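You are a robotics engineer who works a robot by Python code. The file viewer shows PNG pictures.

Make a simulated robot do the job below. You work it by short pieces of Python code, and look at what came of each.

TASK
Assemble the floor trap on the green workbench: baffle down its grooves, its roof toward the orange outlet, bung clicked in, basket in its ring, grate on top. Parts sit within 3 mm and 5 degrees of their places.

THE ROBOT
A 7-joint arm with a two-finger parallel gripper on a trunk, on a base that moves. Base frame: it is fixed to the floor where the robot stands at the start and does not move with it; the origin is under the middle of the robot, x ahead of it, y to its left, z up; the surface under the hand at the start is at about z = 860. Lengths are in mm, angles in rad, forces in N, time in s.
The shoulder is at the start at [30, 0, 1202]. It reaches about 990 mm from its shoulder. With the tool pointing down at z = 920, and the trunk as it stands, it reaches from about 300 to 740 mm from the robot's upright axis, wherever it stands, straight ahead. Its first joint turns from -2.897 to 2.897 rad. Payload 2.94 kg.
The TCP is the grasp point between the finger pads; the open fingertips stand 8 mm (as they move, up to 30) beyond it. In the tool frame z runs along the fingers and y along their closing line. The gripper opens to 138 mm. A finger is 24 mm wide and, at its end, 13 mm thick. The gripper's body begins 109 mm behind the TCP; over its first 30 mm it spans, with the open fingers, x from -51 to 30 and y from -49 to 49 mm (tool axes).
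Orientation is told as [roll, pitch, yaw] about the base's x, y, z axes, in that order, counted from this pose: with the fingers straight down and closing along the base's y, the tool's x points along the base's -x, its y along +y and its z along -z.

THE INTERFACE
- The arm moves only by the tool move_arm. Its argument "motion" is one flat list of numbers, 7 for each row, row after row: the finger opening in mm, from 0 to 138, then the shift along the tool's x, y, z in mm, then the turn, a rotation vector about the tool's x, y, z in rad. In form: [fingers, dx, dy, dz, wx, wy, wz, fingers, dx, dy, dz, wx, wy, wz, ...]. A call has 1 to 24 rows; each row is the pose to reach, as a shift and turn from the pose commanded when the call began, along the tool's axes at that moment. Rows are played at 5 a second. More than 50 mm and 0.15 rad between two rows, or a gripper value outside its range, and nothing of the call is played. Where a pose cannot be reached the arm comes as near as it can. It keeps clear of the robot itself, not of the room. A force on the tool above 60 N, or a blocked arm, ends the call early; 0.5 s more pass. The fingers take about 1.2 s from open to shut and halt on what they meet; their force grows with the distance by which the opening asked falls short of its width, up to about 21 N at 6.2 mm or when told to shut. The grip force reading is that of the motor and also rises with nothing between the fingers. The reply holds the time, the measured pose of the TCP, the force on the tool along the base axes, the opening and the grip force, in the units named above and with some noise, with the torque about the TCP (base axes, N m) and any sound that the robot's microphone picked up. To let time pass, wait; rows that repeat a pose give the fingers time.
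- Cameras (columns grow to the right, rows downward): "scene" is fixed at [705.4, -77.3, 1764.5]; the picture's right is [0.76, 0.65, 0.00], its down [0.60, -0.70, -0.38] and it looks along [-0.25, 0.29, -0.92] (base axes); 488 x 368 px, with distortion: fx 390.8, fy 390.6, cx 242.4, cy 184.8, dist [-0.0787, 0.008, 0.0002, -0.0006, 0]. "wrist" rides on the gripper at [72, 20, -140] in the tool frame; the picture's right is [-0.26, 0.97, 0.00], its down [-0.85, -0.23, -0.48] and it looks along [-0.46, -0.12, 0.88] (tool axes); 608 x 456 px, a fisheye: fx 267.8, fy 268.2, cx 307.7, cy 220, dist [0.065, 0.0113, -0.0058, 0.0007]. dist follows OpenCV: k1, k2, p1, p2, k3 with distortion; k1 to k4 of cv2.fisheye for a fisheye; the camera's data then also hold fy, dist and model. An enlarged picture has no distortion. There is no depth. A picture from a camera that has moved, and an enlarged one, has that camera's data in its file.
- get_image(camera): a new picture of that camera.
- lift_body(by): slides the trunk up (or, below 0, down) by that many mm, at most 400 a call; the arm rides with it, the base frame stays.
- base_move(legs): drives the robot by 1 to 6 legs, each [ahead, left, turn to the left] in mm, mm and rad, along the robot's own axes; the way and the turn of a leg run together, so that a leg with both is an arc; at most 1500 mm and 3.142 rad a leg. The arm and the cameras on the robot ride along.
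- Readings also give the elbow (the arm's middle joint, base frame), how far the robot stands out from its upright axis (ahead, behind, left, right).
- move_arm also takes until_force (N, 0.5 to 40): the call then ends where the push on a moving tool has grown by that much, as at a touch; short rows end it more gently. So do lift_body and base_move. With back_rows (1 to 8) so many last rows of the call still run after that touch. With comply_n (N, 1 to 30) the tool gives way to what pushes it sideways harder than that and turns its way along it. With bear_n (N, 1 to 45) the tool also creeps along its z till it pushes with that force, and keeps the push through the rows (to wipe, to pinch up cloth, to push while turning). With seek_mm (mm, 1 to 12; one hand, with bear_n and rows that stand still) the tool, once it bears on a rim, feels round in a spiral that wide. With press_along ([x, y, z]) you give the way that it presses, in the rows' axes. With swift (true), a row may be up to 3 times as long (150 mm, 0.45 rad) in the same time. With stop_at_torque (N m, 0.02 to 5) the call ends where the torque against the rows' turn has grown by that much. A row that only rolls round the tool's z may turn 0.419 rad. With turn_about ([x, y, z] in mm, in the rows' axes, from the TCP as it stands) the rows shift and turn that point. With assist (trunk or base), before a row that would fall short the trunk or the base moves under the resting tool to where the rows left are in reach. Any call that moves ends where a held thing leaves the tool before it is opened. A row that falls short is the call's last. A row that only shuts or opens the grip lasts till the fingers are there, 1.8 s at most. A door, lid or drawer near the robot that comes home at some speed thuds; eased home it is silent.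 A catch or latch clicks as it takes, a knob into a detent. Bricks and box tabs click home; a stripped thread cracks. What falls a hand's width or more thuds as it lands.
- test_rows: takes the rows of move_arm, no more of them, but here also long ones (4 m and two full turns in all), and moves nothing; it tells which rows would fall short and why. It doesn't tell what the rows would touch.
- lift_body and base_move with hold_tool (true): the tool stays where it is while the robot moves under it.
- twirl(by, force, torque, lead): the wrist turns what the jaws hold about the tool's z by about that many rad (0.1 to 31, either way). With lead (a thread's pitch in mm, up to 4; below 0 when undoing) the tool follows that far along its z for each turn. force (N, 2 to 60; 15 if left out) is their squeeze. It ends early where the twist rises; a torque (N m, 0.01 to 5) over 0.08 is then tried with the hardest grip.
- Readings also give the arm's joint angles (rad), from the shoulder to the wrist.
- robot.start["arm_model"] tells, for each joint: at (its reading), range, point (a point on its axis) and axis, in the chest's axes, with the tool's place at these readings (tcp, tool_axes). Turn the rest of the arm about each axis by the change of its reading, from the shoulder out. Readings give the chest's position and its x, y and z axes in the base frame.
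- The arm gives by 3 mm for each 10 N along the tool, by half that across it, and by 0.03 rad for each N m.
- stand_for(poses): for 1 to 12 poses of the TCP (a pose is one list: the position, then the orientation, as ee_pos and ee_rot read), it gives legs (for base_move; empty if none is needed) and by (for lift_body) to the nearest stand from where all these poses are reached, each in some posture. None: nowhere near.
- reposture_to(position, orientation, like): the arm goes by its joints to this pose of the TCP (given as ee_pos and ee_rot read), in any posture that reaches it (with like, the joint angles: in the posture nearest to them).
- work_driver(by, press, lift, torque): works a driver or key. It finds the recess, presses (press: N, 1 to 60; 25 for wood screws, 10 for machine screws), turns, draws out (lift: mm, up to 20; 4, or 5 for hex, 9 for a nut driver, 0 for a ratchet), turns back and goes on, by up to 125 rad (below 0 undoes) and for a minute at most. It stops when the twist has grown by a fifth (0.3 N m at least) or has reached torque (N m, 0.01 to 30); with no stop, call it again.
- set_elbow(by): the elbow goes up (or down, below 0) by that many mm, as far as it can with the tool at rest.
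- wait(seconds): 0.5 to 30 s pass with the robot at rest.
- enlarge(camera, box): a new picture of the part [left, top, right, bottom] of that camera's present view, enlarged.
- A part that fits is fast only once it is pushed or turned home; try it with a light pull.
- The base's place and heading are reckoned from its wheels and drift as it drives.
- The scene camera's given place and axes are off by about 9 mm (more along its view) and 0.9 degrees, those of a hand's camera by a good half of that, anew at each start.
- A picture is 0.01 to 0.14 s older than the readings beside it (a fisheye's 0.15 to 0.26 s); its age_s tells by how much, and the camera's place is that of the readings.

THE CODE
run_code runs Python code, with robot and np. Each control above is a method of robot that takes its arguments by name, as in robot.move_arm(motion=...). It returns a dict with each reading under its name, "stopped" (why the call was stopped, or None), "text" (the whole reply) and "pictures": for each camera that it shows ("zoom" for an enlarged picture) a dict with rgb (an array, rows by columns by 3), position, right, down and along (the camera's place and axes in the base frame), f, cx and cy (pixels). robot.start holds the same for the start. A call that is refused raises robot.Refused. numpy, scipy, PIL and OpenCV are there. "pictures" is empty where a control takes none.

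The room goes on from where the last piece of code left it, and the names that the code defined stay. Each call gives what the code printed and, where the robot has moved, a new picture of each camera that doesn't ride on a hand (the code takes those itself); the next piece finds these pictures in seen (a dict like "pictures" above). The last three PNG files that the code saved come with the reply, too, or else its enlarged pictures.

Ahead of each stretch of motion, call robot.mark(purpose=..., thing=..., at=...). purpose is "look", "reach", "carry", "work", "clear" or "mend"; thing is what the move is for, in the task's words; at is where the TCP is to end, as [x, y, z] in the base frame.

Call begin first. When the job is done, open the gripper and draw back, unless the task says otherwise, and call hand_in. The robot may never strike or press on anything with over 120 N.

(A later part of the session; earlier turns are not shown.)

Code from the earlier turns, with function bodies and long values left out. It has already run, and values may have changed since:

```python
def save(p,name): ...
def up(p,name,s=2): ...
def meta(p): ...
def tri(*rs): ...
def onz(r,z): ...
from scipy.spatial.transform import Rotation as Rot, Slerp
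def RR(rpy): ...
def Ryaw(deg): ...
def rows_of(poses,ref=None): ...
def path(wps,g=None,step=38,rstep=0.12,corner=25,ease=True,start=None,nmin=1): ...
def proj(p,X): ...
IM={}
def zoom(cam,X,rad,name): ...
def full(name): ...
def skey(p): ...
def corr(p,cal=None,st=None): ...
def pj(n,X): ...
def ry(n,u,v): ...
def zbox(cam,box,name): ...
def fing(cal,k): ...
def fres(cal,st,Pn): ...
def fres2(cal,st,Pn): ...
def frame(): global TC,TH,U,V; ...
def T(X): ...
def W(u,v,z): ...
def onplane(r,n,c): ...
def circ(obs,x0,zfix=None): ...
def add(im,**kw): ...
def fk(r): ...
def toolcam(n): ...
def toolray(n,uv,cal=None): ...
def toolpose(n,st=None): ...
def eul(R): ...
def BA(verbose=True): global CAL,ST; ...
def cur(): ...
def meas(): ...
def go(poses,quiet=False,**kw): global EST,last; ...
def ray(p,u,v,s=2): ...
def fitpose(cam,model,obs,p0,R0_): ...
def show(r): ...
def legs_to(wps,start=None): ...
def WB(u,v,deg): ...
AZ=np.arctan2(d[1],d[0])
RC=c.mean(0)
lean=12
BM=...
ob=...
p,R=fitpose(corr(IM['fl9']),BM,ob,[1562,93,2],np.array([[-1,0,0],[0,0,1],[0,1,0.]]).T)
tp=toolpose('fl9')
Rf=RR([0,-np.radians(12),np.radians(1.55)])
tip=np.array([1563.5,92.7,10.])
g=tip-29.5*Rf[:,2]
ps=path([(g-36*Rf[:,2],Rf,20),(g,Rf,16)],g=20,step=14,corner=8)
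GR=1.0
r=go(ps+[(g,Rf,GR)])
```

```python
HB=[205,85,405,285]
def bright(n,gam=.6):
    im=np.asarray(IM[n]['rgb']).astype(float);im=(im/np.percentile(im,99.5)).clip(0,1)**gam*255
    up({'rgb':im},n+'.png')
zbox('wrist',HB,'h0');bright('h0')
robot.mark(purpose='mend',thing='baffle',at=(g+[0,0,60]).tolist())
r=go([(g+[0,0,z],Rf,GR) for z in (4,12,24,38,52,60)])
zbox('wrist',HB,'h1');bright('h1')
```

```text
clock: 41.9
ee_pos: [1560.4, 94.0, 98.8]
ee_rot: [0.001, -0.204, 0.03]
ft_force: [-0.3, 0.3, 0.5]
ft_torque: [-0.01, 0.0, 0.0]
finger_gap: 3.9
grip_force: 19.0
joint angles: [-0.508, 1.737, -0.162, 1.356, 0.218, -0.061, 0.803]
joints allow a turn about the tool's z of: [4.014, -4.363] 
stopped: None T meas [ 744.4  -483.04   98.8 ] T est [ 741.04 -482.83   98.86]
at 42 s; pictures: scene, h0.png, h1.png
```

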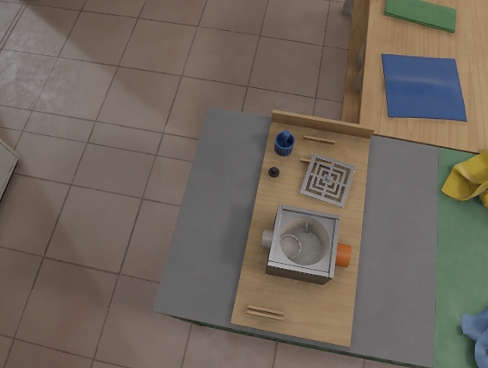

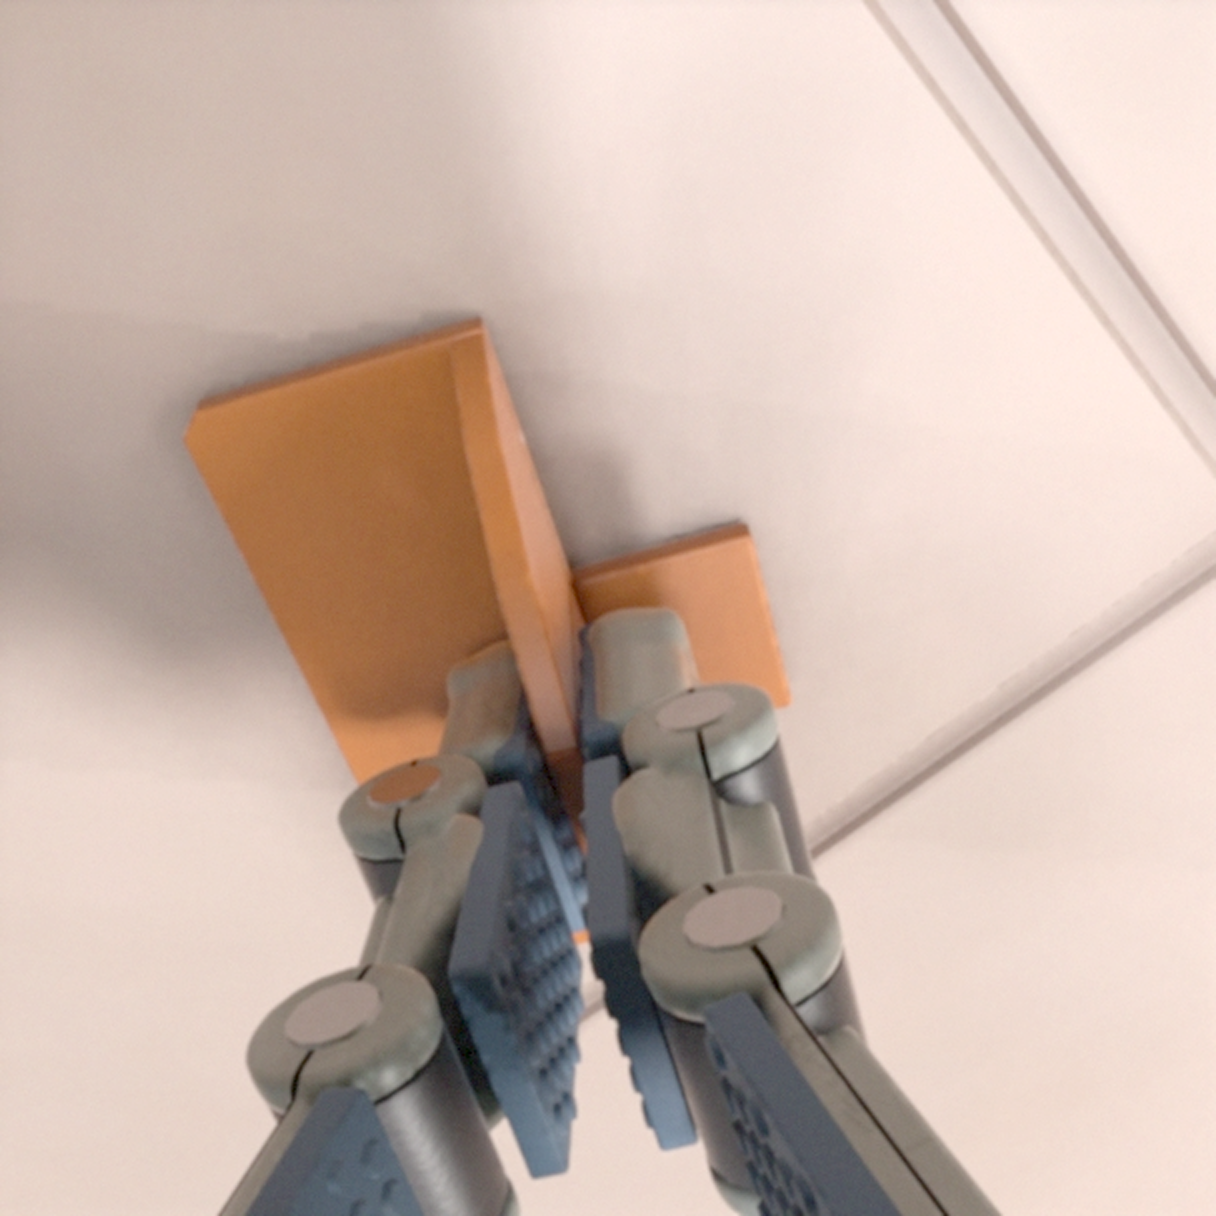

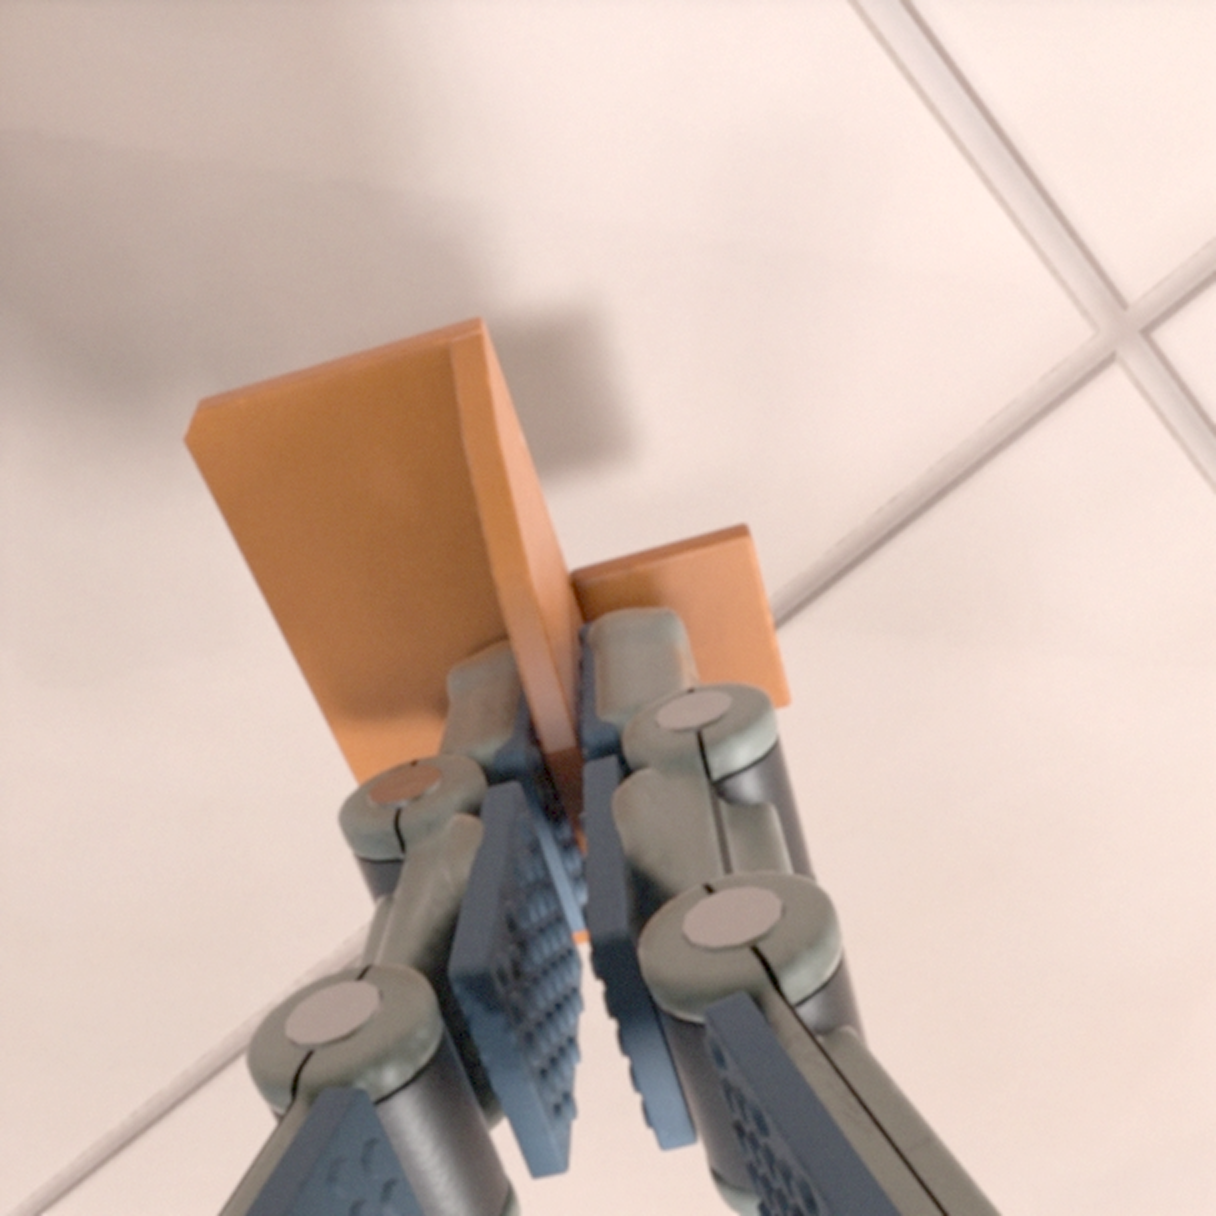

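```python
robot.mark(purpose='mend',thing='baffle',at=W(-57,-188,903).tolist())
r=robot.lift_body(by=380);last=r;show(r)
if not r['stopped']:
    r=robot.base_move(legs=legs_to([WB(-520,-595,0)]));last=r;show(r)
EST=meas()
b=last['robot x, y, heading'];print(T([b[0],b[1],0]),np.degrees(b[2]-TH),T(EST[0]))
full('f11');zbox('wrist',HB,'h2');bright('h2')
```

```text
clock: 47.4
ee_pos: [1559.4, 94.3, 478.5]
ee_rot: [0.001, -0.204, 0.03]
ft_force: [-0.1, 0.3, 0.0]
ft_torque: [0.02, 0.0, 0.0]
finger_gap: 3.9
grip_force: 18.6
joint angles: [-0.511, 1.738, -0.166, 1.354, 0.155, -0.063, 0.871]
elbow: [1427.9, 75.3, 1089.2]
trunk travel left (down, up): [-402.0, 52.0]
robot x, y, heading: [1216.1, -231.5, 0.504]
stands out: [489.0, 283.0, 283.0, 283.0]
chest position: [1216.7, -232.8, 1182.1] 
stopped: None
clock: 51.7
ee_pos: [842.4, -310.9, 479.5]
ee_rot: [0.001, -0.205, 0.042]
ft_force: [-0.4, 0.4, 0.3]
ft_torque: [-0.02, -0.04, 0.0]
finger_gap: 3.9
grip_force: 19.3
joint angles: [-0.511, 1.737, -0.166, 1.356, 0.155, -0.063, 0.873]
elbow: [713.1, -329.1, 1088.9]
trunk travel left (down, up): [-402.0, 52.0]
robot x, y, heading: [499.8, -642.5, 0.52]
stands out: [489.0, 283.0, 283.0, 283.0]
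chest position: [503.7, -642.5, 1182.4] 
stopped: None
[-541.08 -604.83    0.  ] 0.4294362774298693 [ -79.89 -483.83  479.5 ]
at 52 s; pictures: scene, f11.png, h2.png
```

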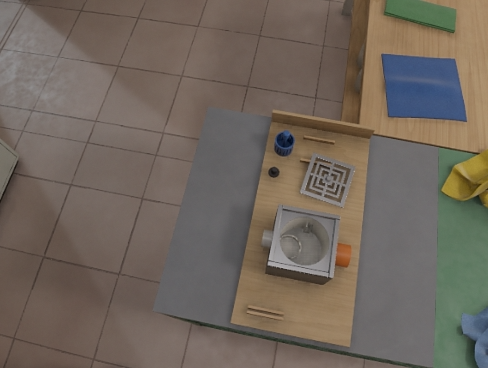

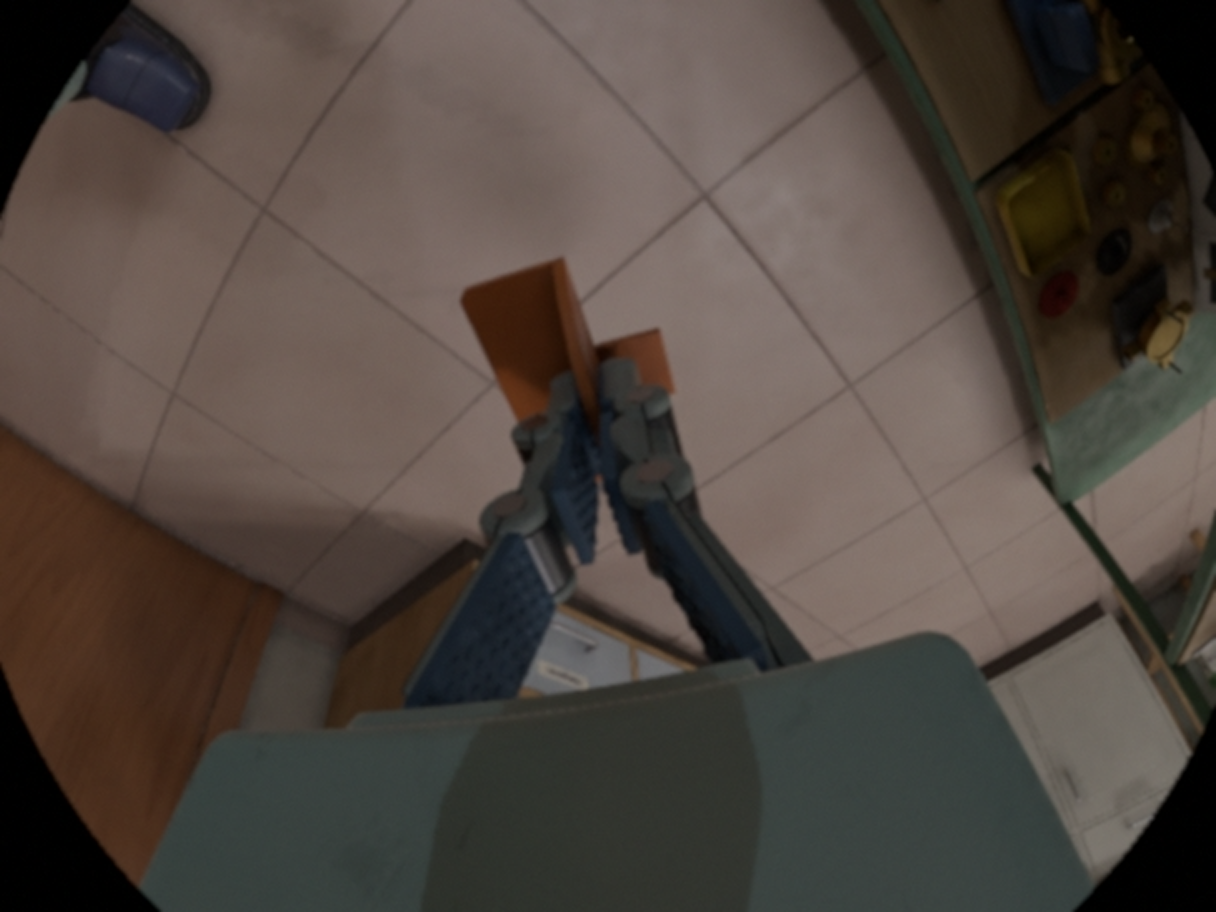

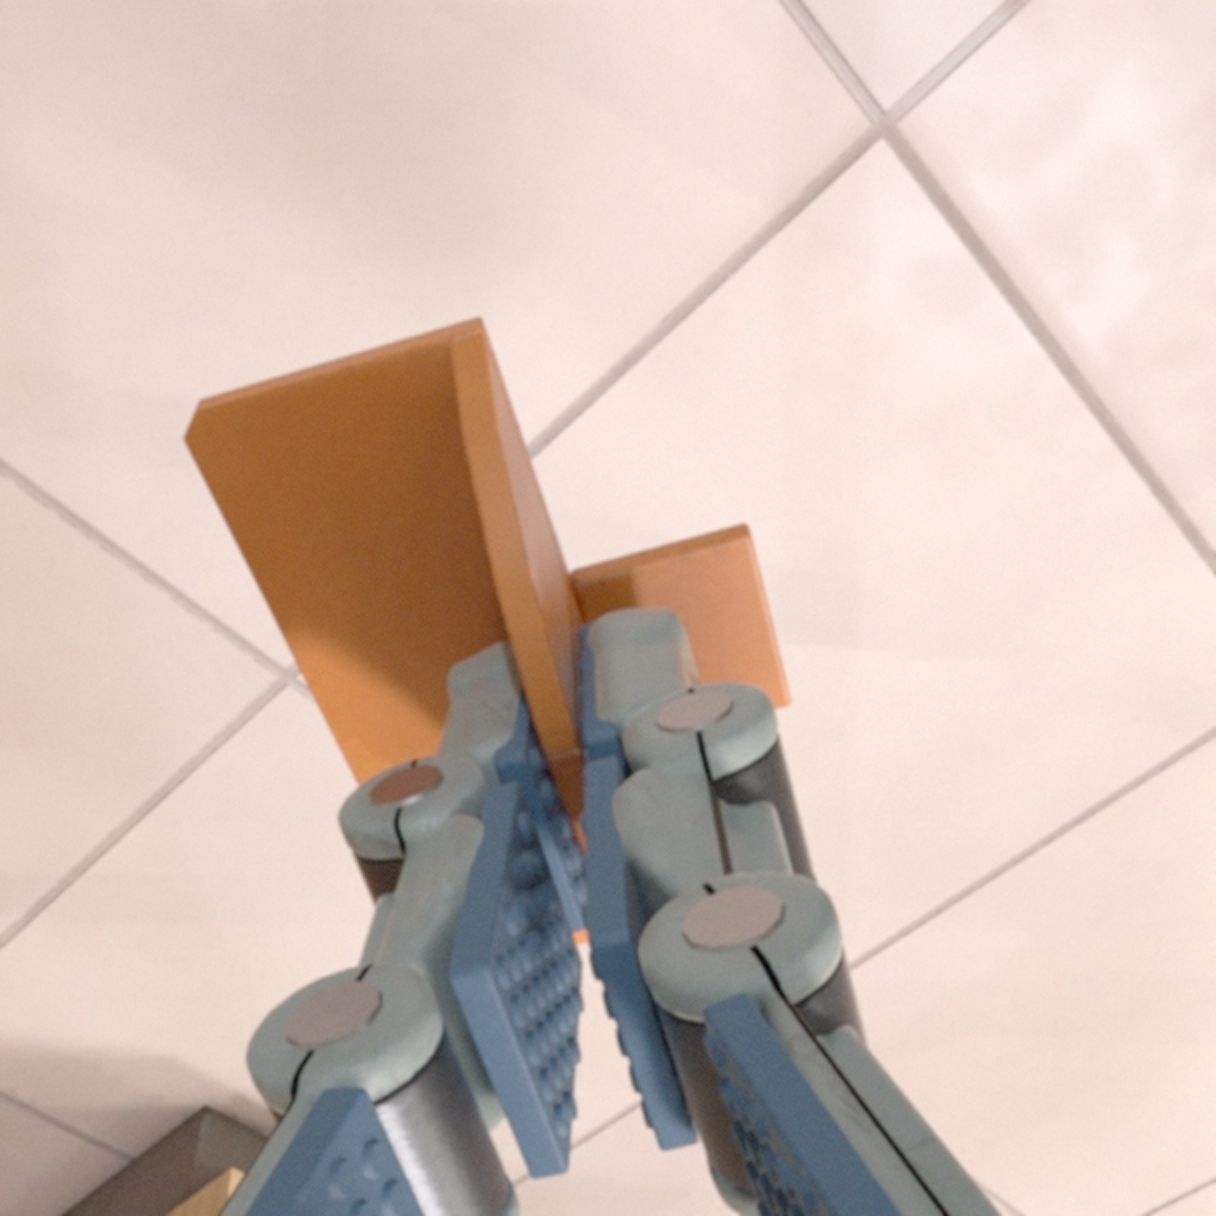

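```python
BM.update(r6u=(48.4,2,-3.1),bRk=(48.4,-2,-35.4))
tp=toolpose('h0');a=np.radians(1.55)
Rb0=np.array([[-np.cos(a),-np.sin(a),0],[0,0,1],[-np.sin(a),np.cos(a),0]]).T
pb0=np.array([1563.5,94.25,2]);ph0,Rh0=tp[1].T@(pb0-tp[0]),tp[1].T@Rb0
print(ph0,Rh0.T*1000)
ob=dict(r6=(485,333),r6u=(452,341),pRb=(481,317),bRb=(198,409),bR2=(184,439),bRk=(203,399),tRf=(750,534),tRb=(745,523),tLf=(792,704),r3=(579,748),r3u=(543,755))
ph,Rh=fitpose(corr(toolcam('h2'),None,{}),BM,ob,ph0,Rh0);print(ph,Rh.T*1000)
def tool_for(pb,Rb,ph,Rh): R=Rb@Rh.T;return pb-R@ph,R
Rup=np.array([-U,-V,[0,0,1]]).T
pa,Ra=tool_for(W(-50.5,-200,965),Rup,ph,Rh);print(T(pa),eul(Ra))
Rm=Slerp([0,1],Rot.from_matrix([EST[1],Ra]))
ps=path([(W(-75,-470,620),Rm(.08).as_matrix(),GR),(W(-65,-370,930),Rm(.8).as_matrix(),GR),(pa,Ra,GR)],g=GR,step=34,rstep=.11,corner=50)
print(len(ps),robot.test_rows(motion=rows_of(ps))['text'])
pe,Re=tool_for(W(-50.5,-150,903),Rup,ph,Rh)
print(robot.test_rows(motion=rows_of(ps[::2]+[(pe+[0,0,40],Re,GR),(pe,Re,GR)]))['text'])
```

```text
[ 3.44  1.46 37.63] [[ 979.31    2.62 -202.36]
 [-202.36    0.12 -979.31]
 [  -2.55 1000.      0.65]]
fit res [-2. -1.  5. -2.  2.  0. -2.  5.  3.  1. -1. -0. -0.  1.  2. -1. -2. -0. -8.  0.  1. -0.]
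[ 1.52  1.52 41.86] [[ 976.42   -1.18 -215.87]
 [-215.82  -27.18 -976.05]
 [  -4.72  999.63  -26.79]]
[ -58.06 -241.23  964.61] [ 1.54 -0.    0.29]
20 every row is in reach
every row is in reach
at 52 s; pictures: scene
```

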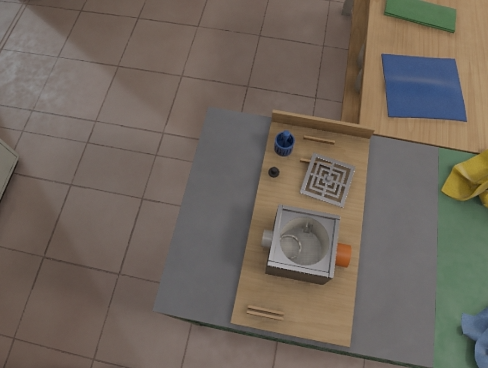

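```python
ph,Rh=np.array([3,1.5,38.5]),Rh0
pa,Ra=tool_for(W(-50.5,-185,965),Rup,ph,Rh)
Rm=Slerp([0,1],Rot.from_matrix([EST[1],Ra]))
ps=path([(W(-75,-470,620),Rm(.08).as_matrix(),GR),(W(-65,-370,945),Rm(.8).as_matrix(),GR),(pa,Ra,GR)],g=GR,step=32,rstep=.1,corner=50)
print(len(ps));robot.mark(purpose='mend',thing='baffle',at=W(-57,-188,903).tolist())
r=go(ps)
full('f12');zbox('scene',[230,280,310,340],'s12');zbox('wrist',[150,70,390,310],'h3');
```

```text
22
clock: 57.3
ee_pos: [735.4, -73.8, 963.2]
ee_rot: [1.575, 0.0, 0.311]
ft_force: [0.0, 0.2, -0.3]
ft_torque: [0.01, 0.01, -0.01]
finger_gap: 3.9
grip_force: 19.3
joint angles: [0.799, 2.07, 1.307, 1.906, -0.208, 0.18, -0.354]
joints allow a turn about the tool's z of: [4.538, -2.618] 
stopped: None T meas [ -56.88 -224.73  963.2 ] T est [ -55.35 -223.31  963.48]
at 57 s; pictures: scene, f12.png, s12.png, h3.png
```

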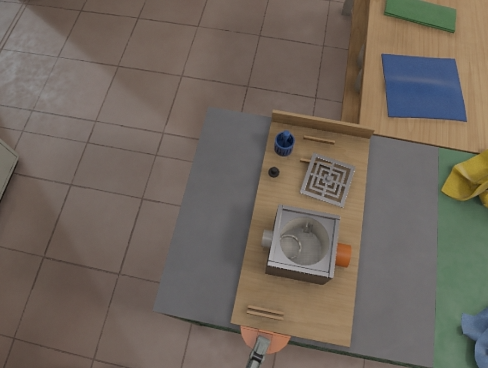

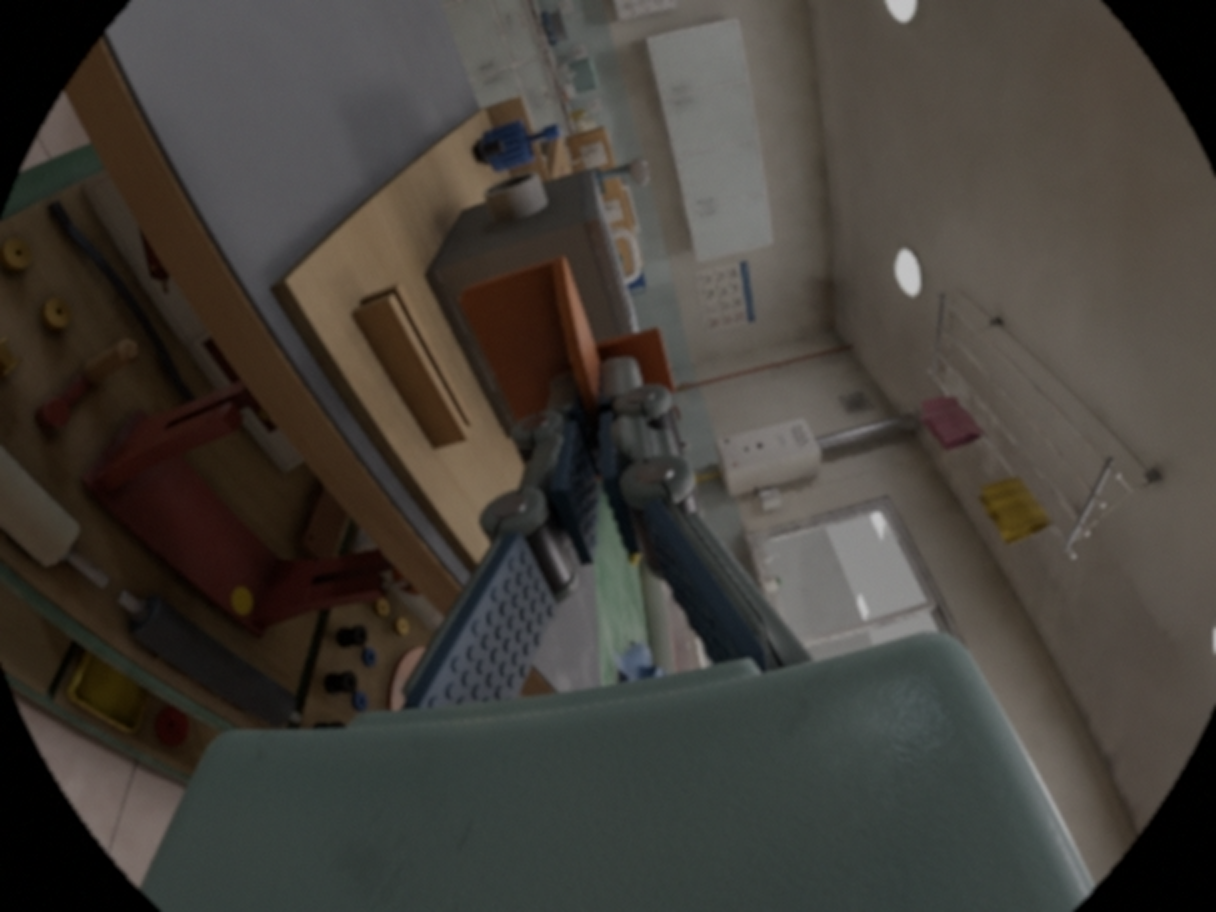

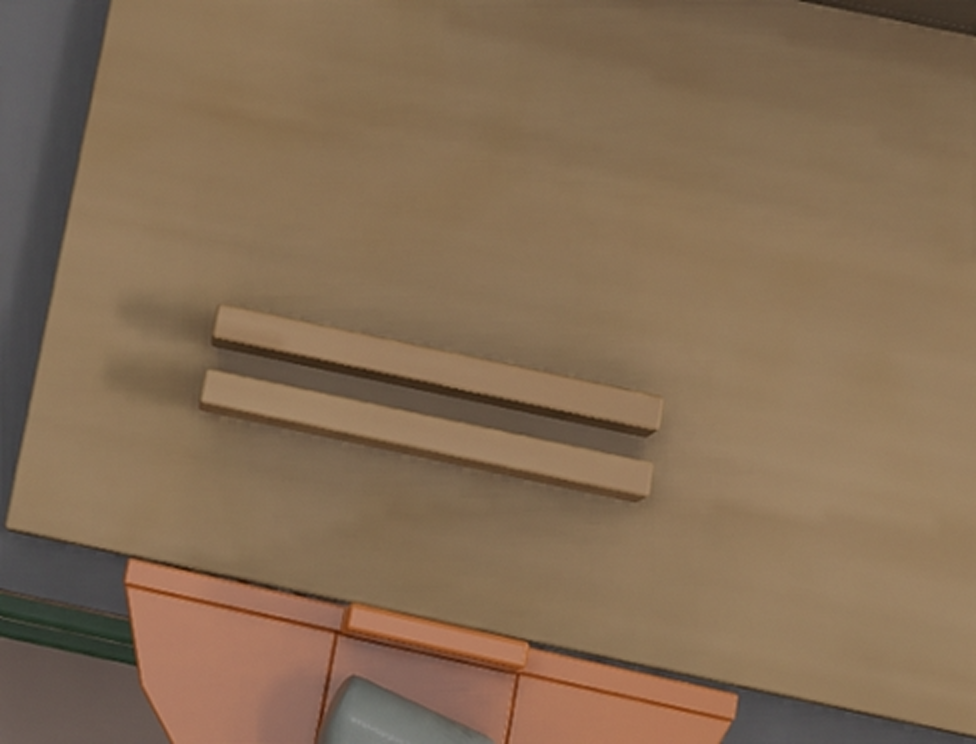

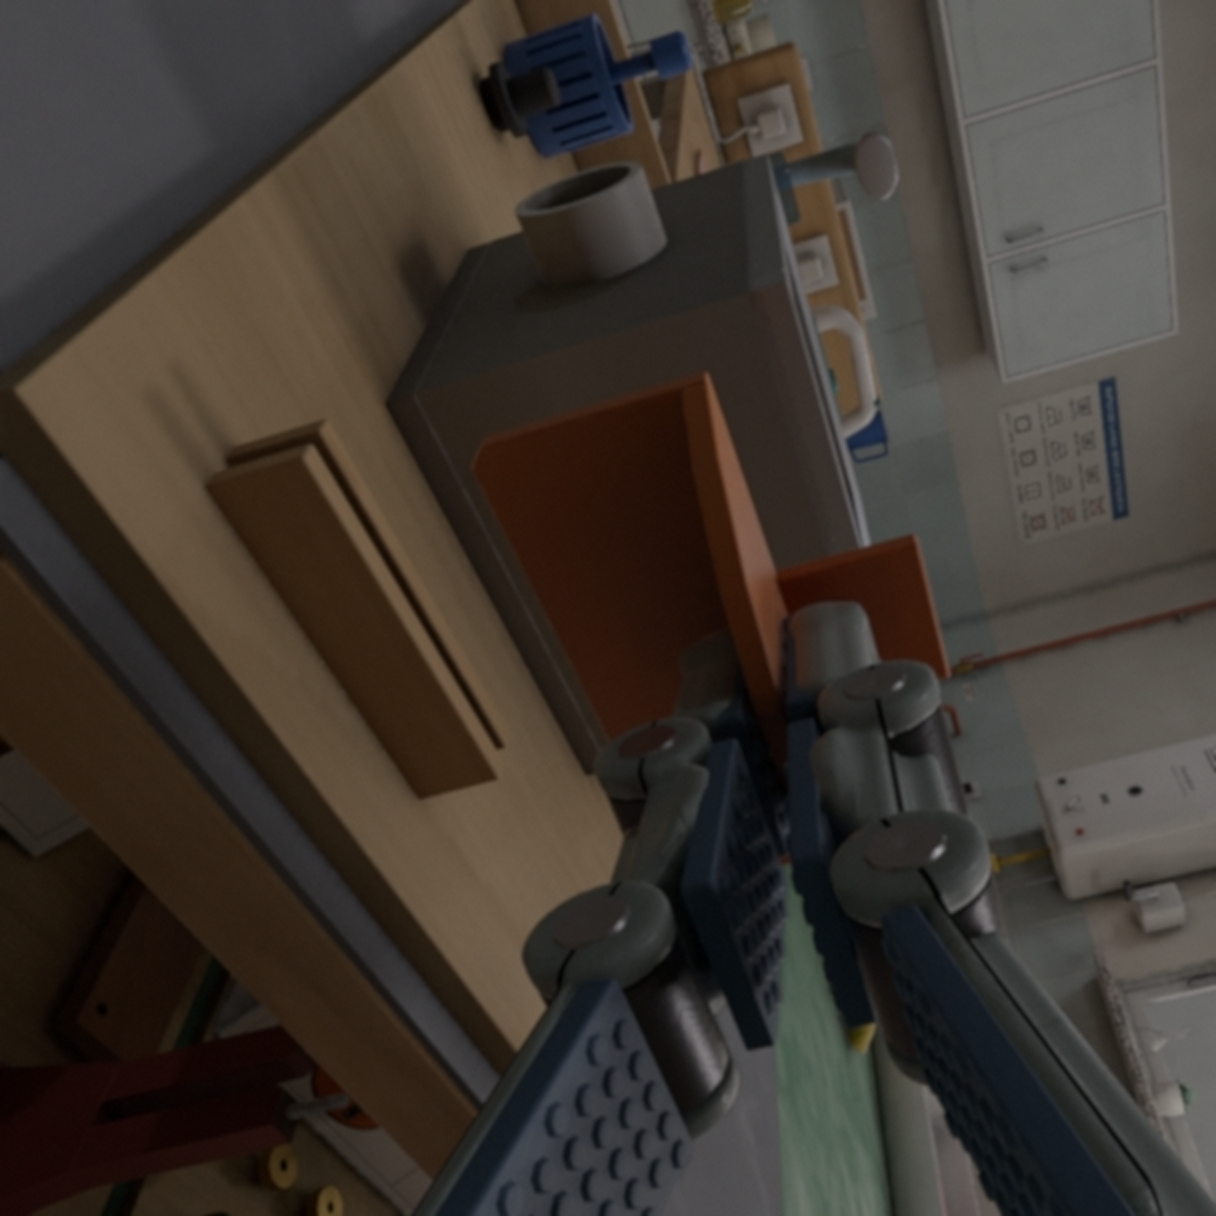

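```python
for n,uv in dict(hL=(200,402),hR=(649,494),i1=(207,369),i2=(653,464),i3=(212,338),i4=(658,429),o3=(219,305),o4=(662,398)).items(): print(n,T(onz(ry('s12',*uv),885.3)))
bp=[]
for n,uv in dict(pRb=(129,559),r6=(126,583),pLb=(738,695),r5=(733,720),r4=(336,632),r1=(518,673),tRb=(350,603),tRf=(346,627),tLb=(529,643),tLf=(526,667)).items(): x=T(onz(ry('s12',*uv),965+BM[n][2]));print(n,x)
print(elbow:=last['elbow'],T(elbow))
print('now',T(meas()[0]+meas()[1]@ph))
tp=toolpose('h3');print(T(tp[0]),eul(tp[1]))
zbox('scene',[232,318,298,366],'s13');
```

```text
hL [ -90.43 -158.62  885.3 ]
hR [ -10.63 -158.32  885.3 ]
i1 [ -90.28 -152.94  885.3 ]
i2 [ -10.72 -153.28  885.3 ]
i3 [ -90.42 -147.64  885.3 ]
i4 [ -10.77 -147.36  885.3 ]
o3 [ -90.27 -141.92  885.3 ]
o4 [ -10.89 -142.11  885.3 ]
pRb [ -96.35 -188.83  965.  ]
r6 [ -96.11 -192.41  965.  ]
pLb [   0.89 -189.83  965.  ]
r5 [   0.67 -193.58  965.  ]
r4 [ -62.35 -193.05  965.  ]
r1 [ -33.34 -193.39  965.  ]
tRb [ -61.68 -189.13  989.  ]
tRf [ -61.66 -192.62  989.  ]
tLb [ -33.96 -189.42  989.  ]
tLf [ -33.84 -192.87  989.  ]
[838.0, -685.2, 1001.2] [-267.27 -807.89 1001.2 ]
now [ -52.12 -186.41  964.86]
[ -57.82 -223.7   963.73] [1.58 0.   0.31]
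at 57 s; pictures: s13.png
```

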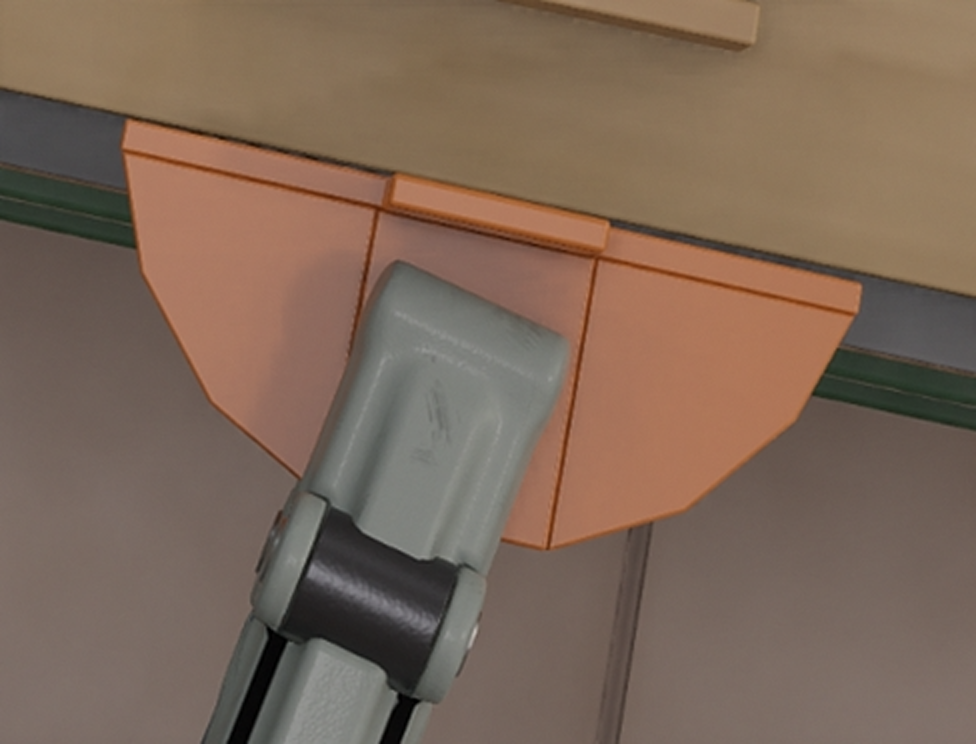

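```python
def Rax(ax,deg): return Rot.from_rotvec(np.array(ax,float)*np.radians(deg)).as_matrix()
Rnow=Rax([0,0,1],-.63)@Rax(U,-.3)@Rup
EST=tool_for(W(-47.8,-191.2,965),Rnow,ph,Rh)
p1,R1=tool_for(W(-50.55,-151,948),Rup,ph,Rh);p2,R2=tool_for(W(-50.55,-150.3,929),Rup,ph,Rh)
ps=path([(p1,R1,GR),(p2,R2,GR)],g=GR,step=12,corner=10)
t=robot.test_rows(motion=rows_of(ps+[(p2-[0,0,28],R2,GR)]))['text'];print(t)
if t.startswith('every'):
    robot.mark(purpose='mend',thing='baffle',at=(p2-[0,0,26]).tolist())
    r=go(ps)
    zbox('scene',[232,290,298,340],'s14');zbox('wrist',[190,90,370,270],'h4');bright('h4')
```

```text
every row is in reach
clock: 59.0
ee_pos: [713.6, -40.4, 926.7]
ee_rot: [1.576, 0.0, 0.319]
ft_force: [-0.8, 0.2, 1.1]
ft_torque: [0.01, -0.02, -0.01]
finger_gap: 3.9
grip_force: 18.9
joint angles: [0.654, 2.065, 1.25, 1.787, 0.464, 0.204, -1.031]
joints allow a turn about the tool's z of: [4.712, -1.92] 
stopped: None T meas [ -59.5  -184.93  926.7 ] T est [ -55.4  -188.61  927.48]
at 59 s; pictures: scene, s14.png, h4.png
```

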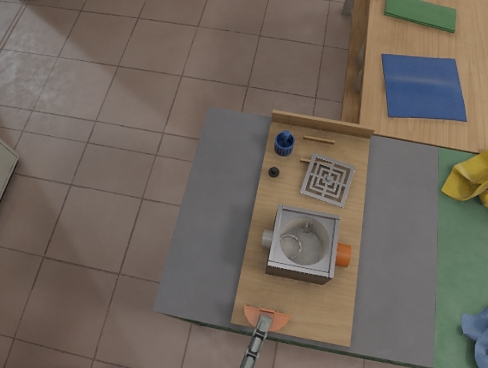

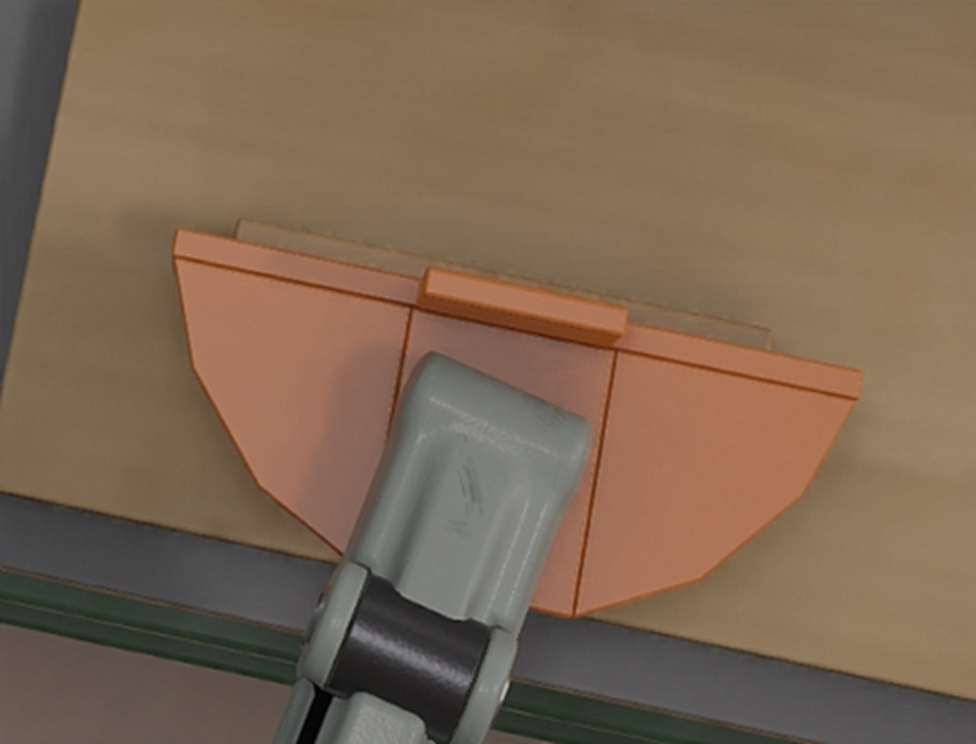

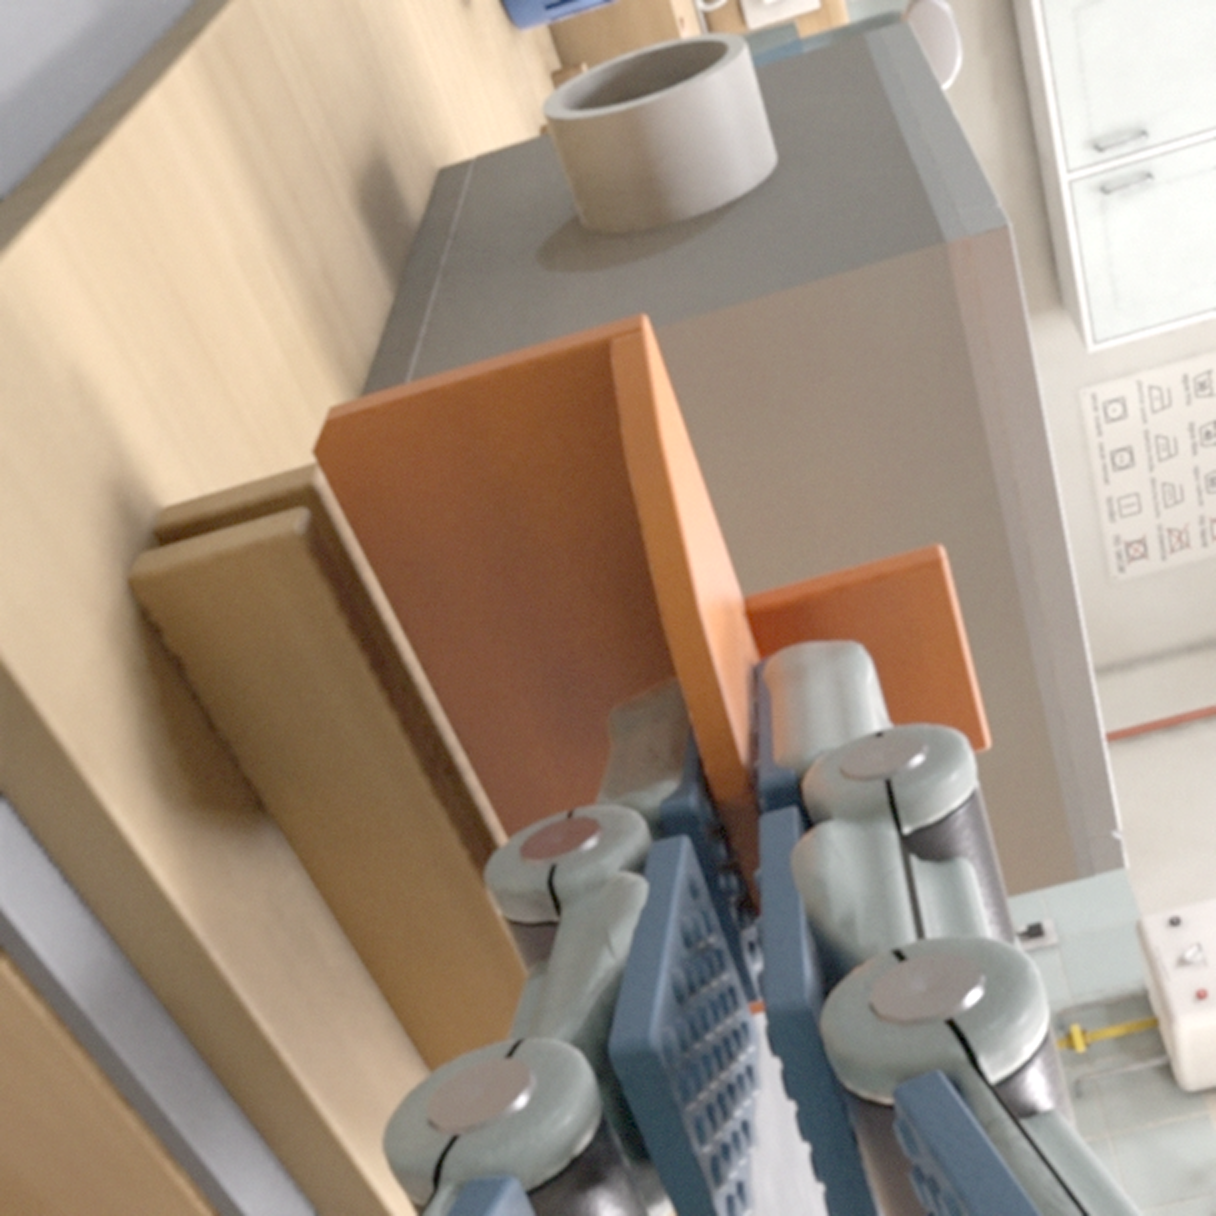

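```python
for n,uv in dict(o3=(239,218),o4=(771,329)).items(): print(n,T(onz(ry('s14',*uv),885.3)))
for n,uv in dict(pRb=(176,229),r6=(173,255),pLb=(863,372),r5=(858,399),r4=(412,307),r1=(617,350),tRb=(427,266),tRf=(423,292),tLb=(629,309),tLf=(625,335)).items(): x=T(onz(ry('s14',*uv),929+BM[n][2]));print(n,x)
```

```text
o3 [ -90.31 -141.75  885.3 ]
o4 [ -10.91 -141.85  885.3 ]
pRb [ -98.39 -148.45  929.  ]
r6 [ -98.12 -151.95  929.  ]
pLb [  -1.2 -148.5  929. ]
r5 [  -1.35 -152.15  929.  ]
r4 [ -64.11 -152.25  929.  ]
r1 [ -35.15 -152.29  929.  ]
tRb [ -63.65 -148.37  953.  ]
tRf [ -63.58 -151.78  953.  ]
tLb [ -35.86 -148.51  953.  ]
tLf [ -35.84 -151.91  953.  ]
at 59 s; pictures: none, as the robot has not moved
```

```python
p3=p2+.3*V-.4*U
robot.mark(purpose='mend',thing='baffle',at=(p3-[0,0,26]).tolist())
m0=meas()[0];off=EST[0]-m0
r=go([(p3-[0,0,d],R2,GR) for d in (3,7,11,15,19,22,24,25.5,27)],until_force=4)
print('went',T(meas()[0])-T(m0))
zbox('wrist',[190,90,370,270],'h5');bright('h5')
```

```text
clock: 61.5
ee_pos: [711.2, -39.6, 903.9]
ee_rot: [1.576, 0.002, 0.321]
ft_force: [0.0, -1.2, 1.0]
ft_torque: [0.0, 0.04, 0.0]
finger_gap: 3.9
grip_force: 19.5
joint angles: [0.637, 2.061, 1.203, 1.747, 0.606, 0.257, -1.178]
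joints allow a turn about the tool's z of: [4.712, -1.745]
stopped in row 9: the force on the tool changed by as much as was asked; the commanded pose now lies on the row's line, as far along as the tool got 
stopped: stopped in row 9: the force on the tool changed by as much as was asked; the commanded pose now lies on the row's line, as far along as the tool got T meas [ -61.2  -183.06  903.9 ] T est [ -61.2  -183.06  903.9 ]
went [ -1.7    1.87 -22.8 ]
at 61 s; pictures: scene, h5.png
```

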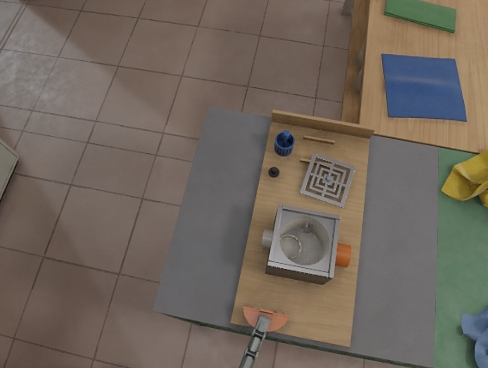

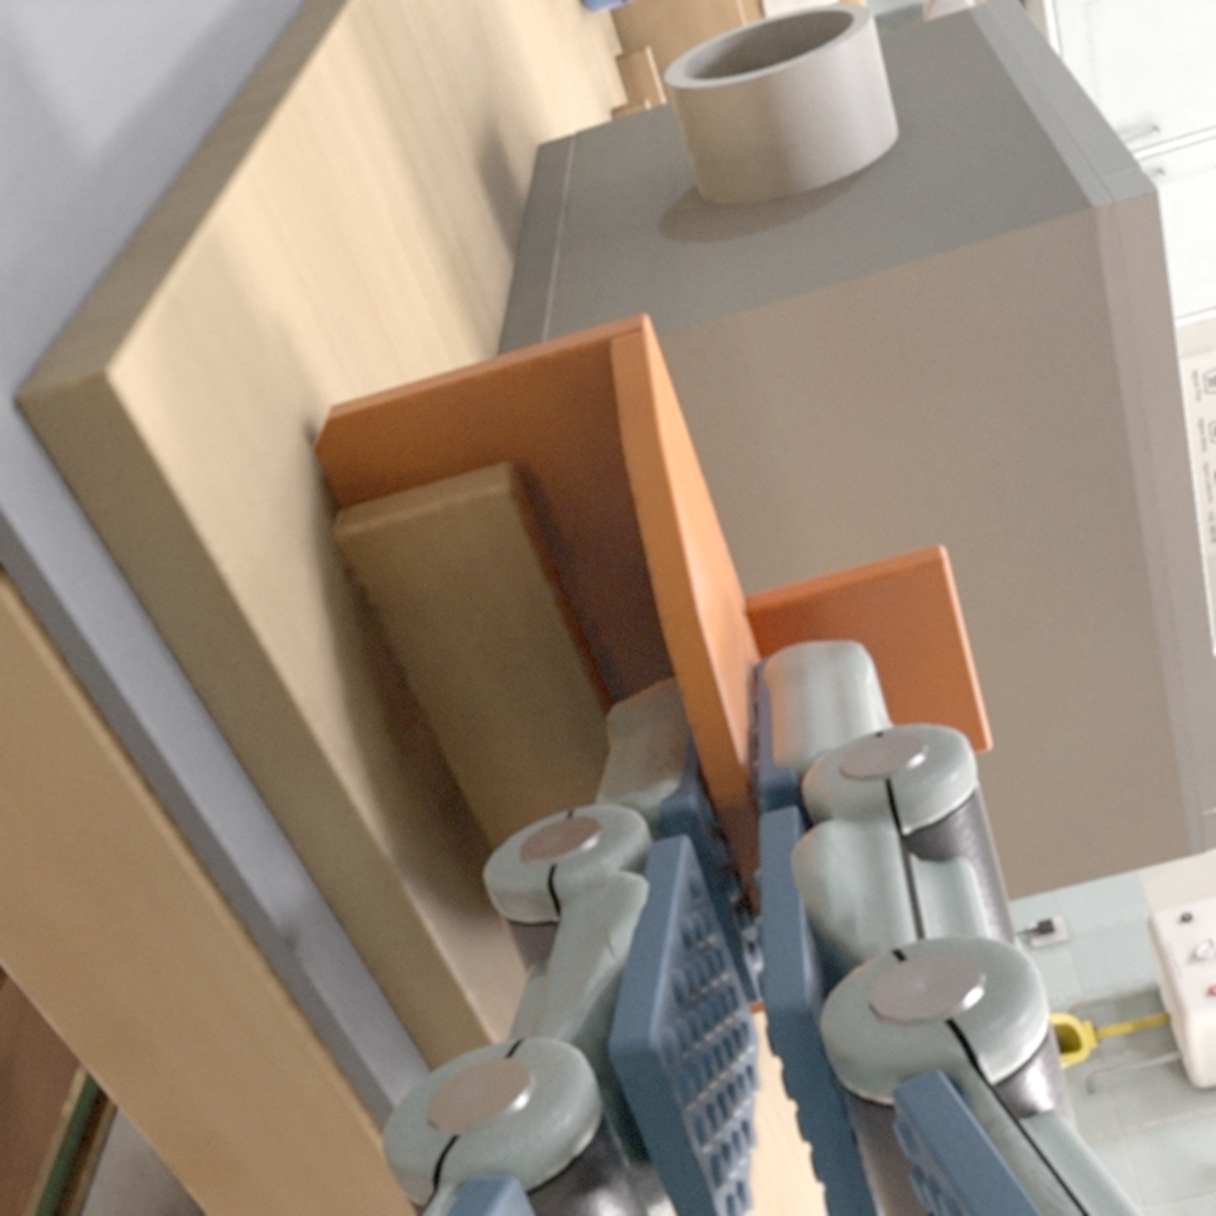

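```python
EST=(p3-[0,0,25],R2)
pc=EST[0];zt=R2[:,2]
Rd=RR([0,np.radians(10),TH]);Rm=Slerp([0,1],Rot.from_matrix([R2,Rd]))
ps=[(pc,R2,10),(pc-6*zt,R2,10),(pc-18*zt,R2,14),(pc-36*zt,R2,14),(pc-56*zt+[0,0,4],R2,14)]
ps+=path([(pc-85*zt+[0,0,60],Rm(.2).as_matrix(),22),(W(-60,-400,1090),Rd,24)],g=14,start=ps[-1][:2],step=36,rstep=.125,corner=25)
t=robot.test_rows(motion=rows_of(ps))['text'];print(len(ps),t)
if t.startswith('every'):
    robot.mark(purpose='mend',thing='baffle',at=W(-60,-400,1090).tolist())
    r=go(ps);show(r)
    zbox('scene',[232,290,298,340],'s15')
```

```text
19 every row is in reach
clock: 66.0
ee_pos: [815.0, -226.1, 1089.9]
ee_rot: [0.007, 0.176, 0.524]
ft_force: [0.2, -0.3, 0.3]
ft_torque: [0.0, -0.04, -0.05]
finger_gap: 25.4
grip_force: 0.1
joint angles: [-0.192, 0.525, 0.281, 1.508, -0.059, 1.283, 0.468]
joints allow a turn about the tool's z of: [2.793, -4.189] 
stopped: None T meas [ -62.19 -396.49 1089.9 ] T est [ -60. -400. 1090.]
clock: 66.0
ee_pos: [815.0, -226.1, 1089.9]
ee_rot: [0.007, 0.176, 0.524]
ft_force: [0.2, -0.3, 0.3]
ft_torque: [0.0, -0.04, -0.05]
finger_gap: 25.4
grip_force: 0.1
joint angles: [-0.192, 0.525, 0.281, 1.508, -0.059, 1.283, 0.468]
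elbow: [683.0, -483.2, 1477.6]
joints allow a turn about the tool's z of: [2.793, -4.189]
trunk travel left (down, up): [-402.0, 52.0]
robot x, y, heading: [499.9, -642.4, 0.52]
stands out: [578.0, 283.0, 283.0, 283.0]
chest position: [503.8, -642.4, 1182.4] 
stopped: None
at 66 s; pictures: scene, s15.png
```

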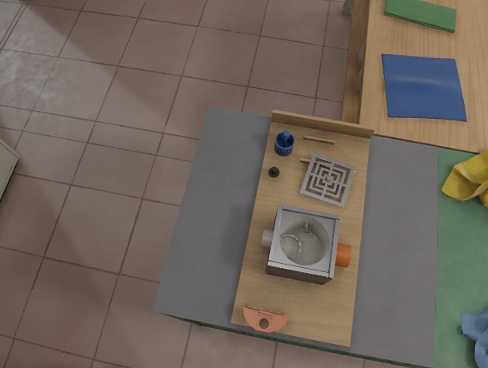

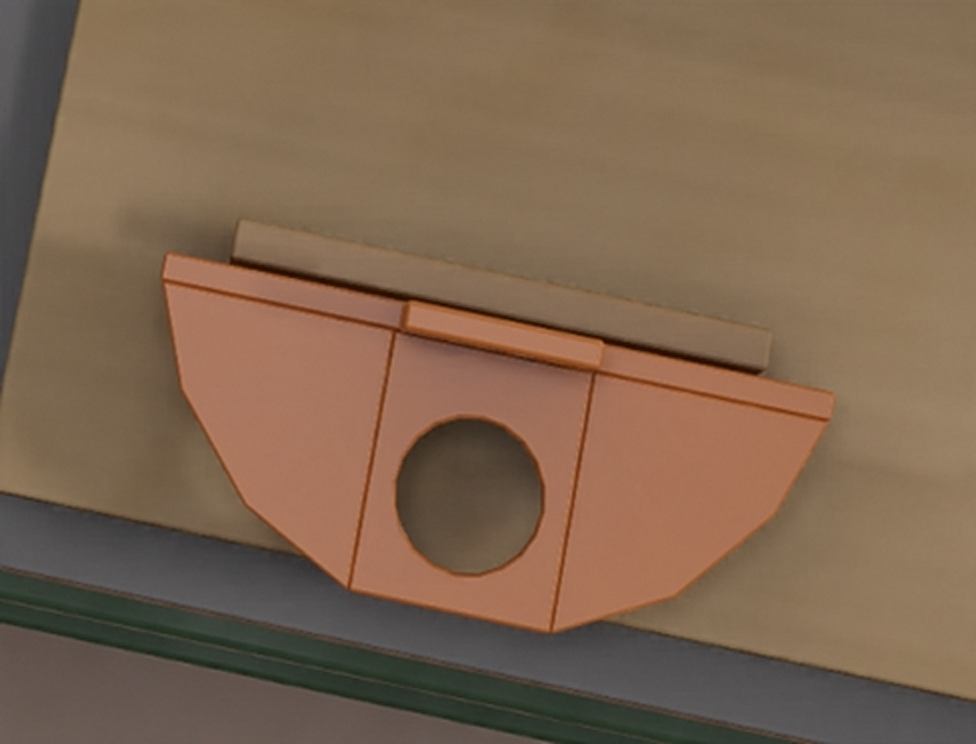

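```python
robot.mark(purpose='mend',thing='baffle',at=W(-46,-150,937).tolist())
r=robot.base_move(legs=legs_to([WB(-675,-440,-5),WB(-660,70,-29)]));last=r;show(r)
EST=meas()
b=last['robot x, y, heading'];print(T([b[0],b[1],0]),np.degrees(b[2]-TH),T(EST[0]))
full('f16');zoom('wrist',W(0,0,950),110,'t16');zoom('wrist',W(-50,-160,905),70,'b16');
```

```text
clock: 72.5
ee_pos: [543.4, 87.7, 1090.5]
ee_rot: [0.009, 0.177, 0.006]
ft_force: [0.1, 0.1, -0.4]
ft_torque: [0.02, 0.02, -0.01]
finger_gap: 25.4
grip_force: 0.1
joint angles: [-0.192, 0.525, 0.283, 1.506, -0.059, 1.285, 0.468]
elbow: [298.8, -71.1, 1477.2]
trunk travel left (down, up): [-402.0, 52.0]
robot x, y, heading: [67.4, -120.9, -0.0]
stands out: [579.0, 283.0, 283.0, 283.0]
chest position: [65.7, -120.4, 1181.5] 
stopped: None
[-662.15   61.79    0.  ] -29.36436906937294 [-145.02   10.17 1090.5 ]
at 72 s; pictures: scene, f16.png, t16.png, b16.png
```

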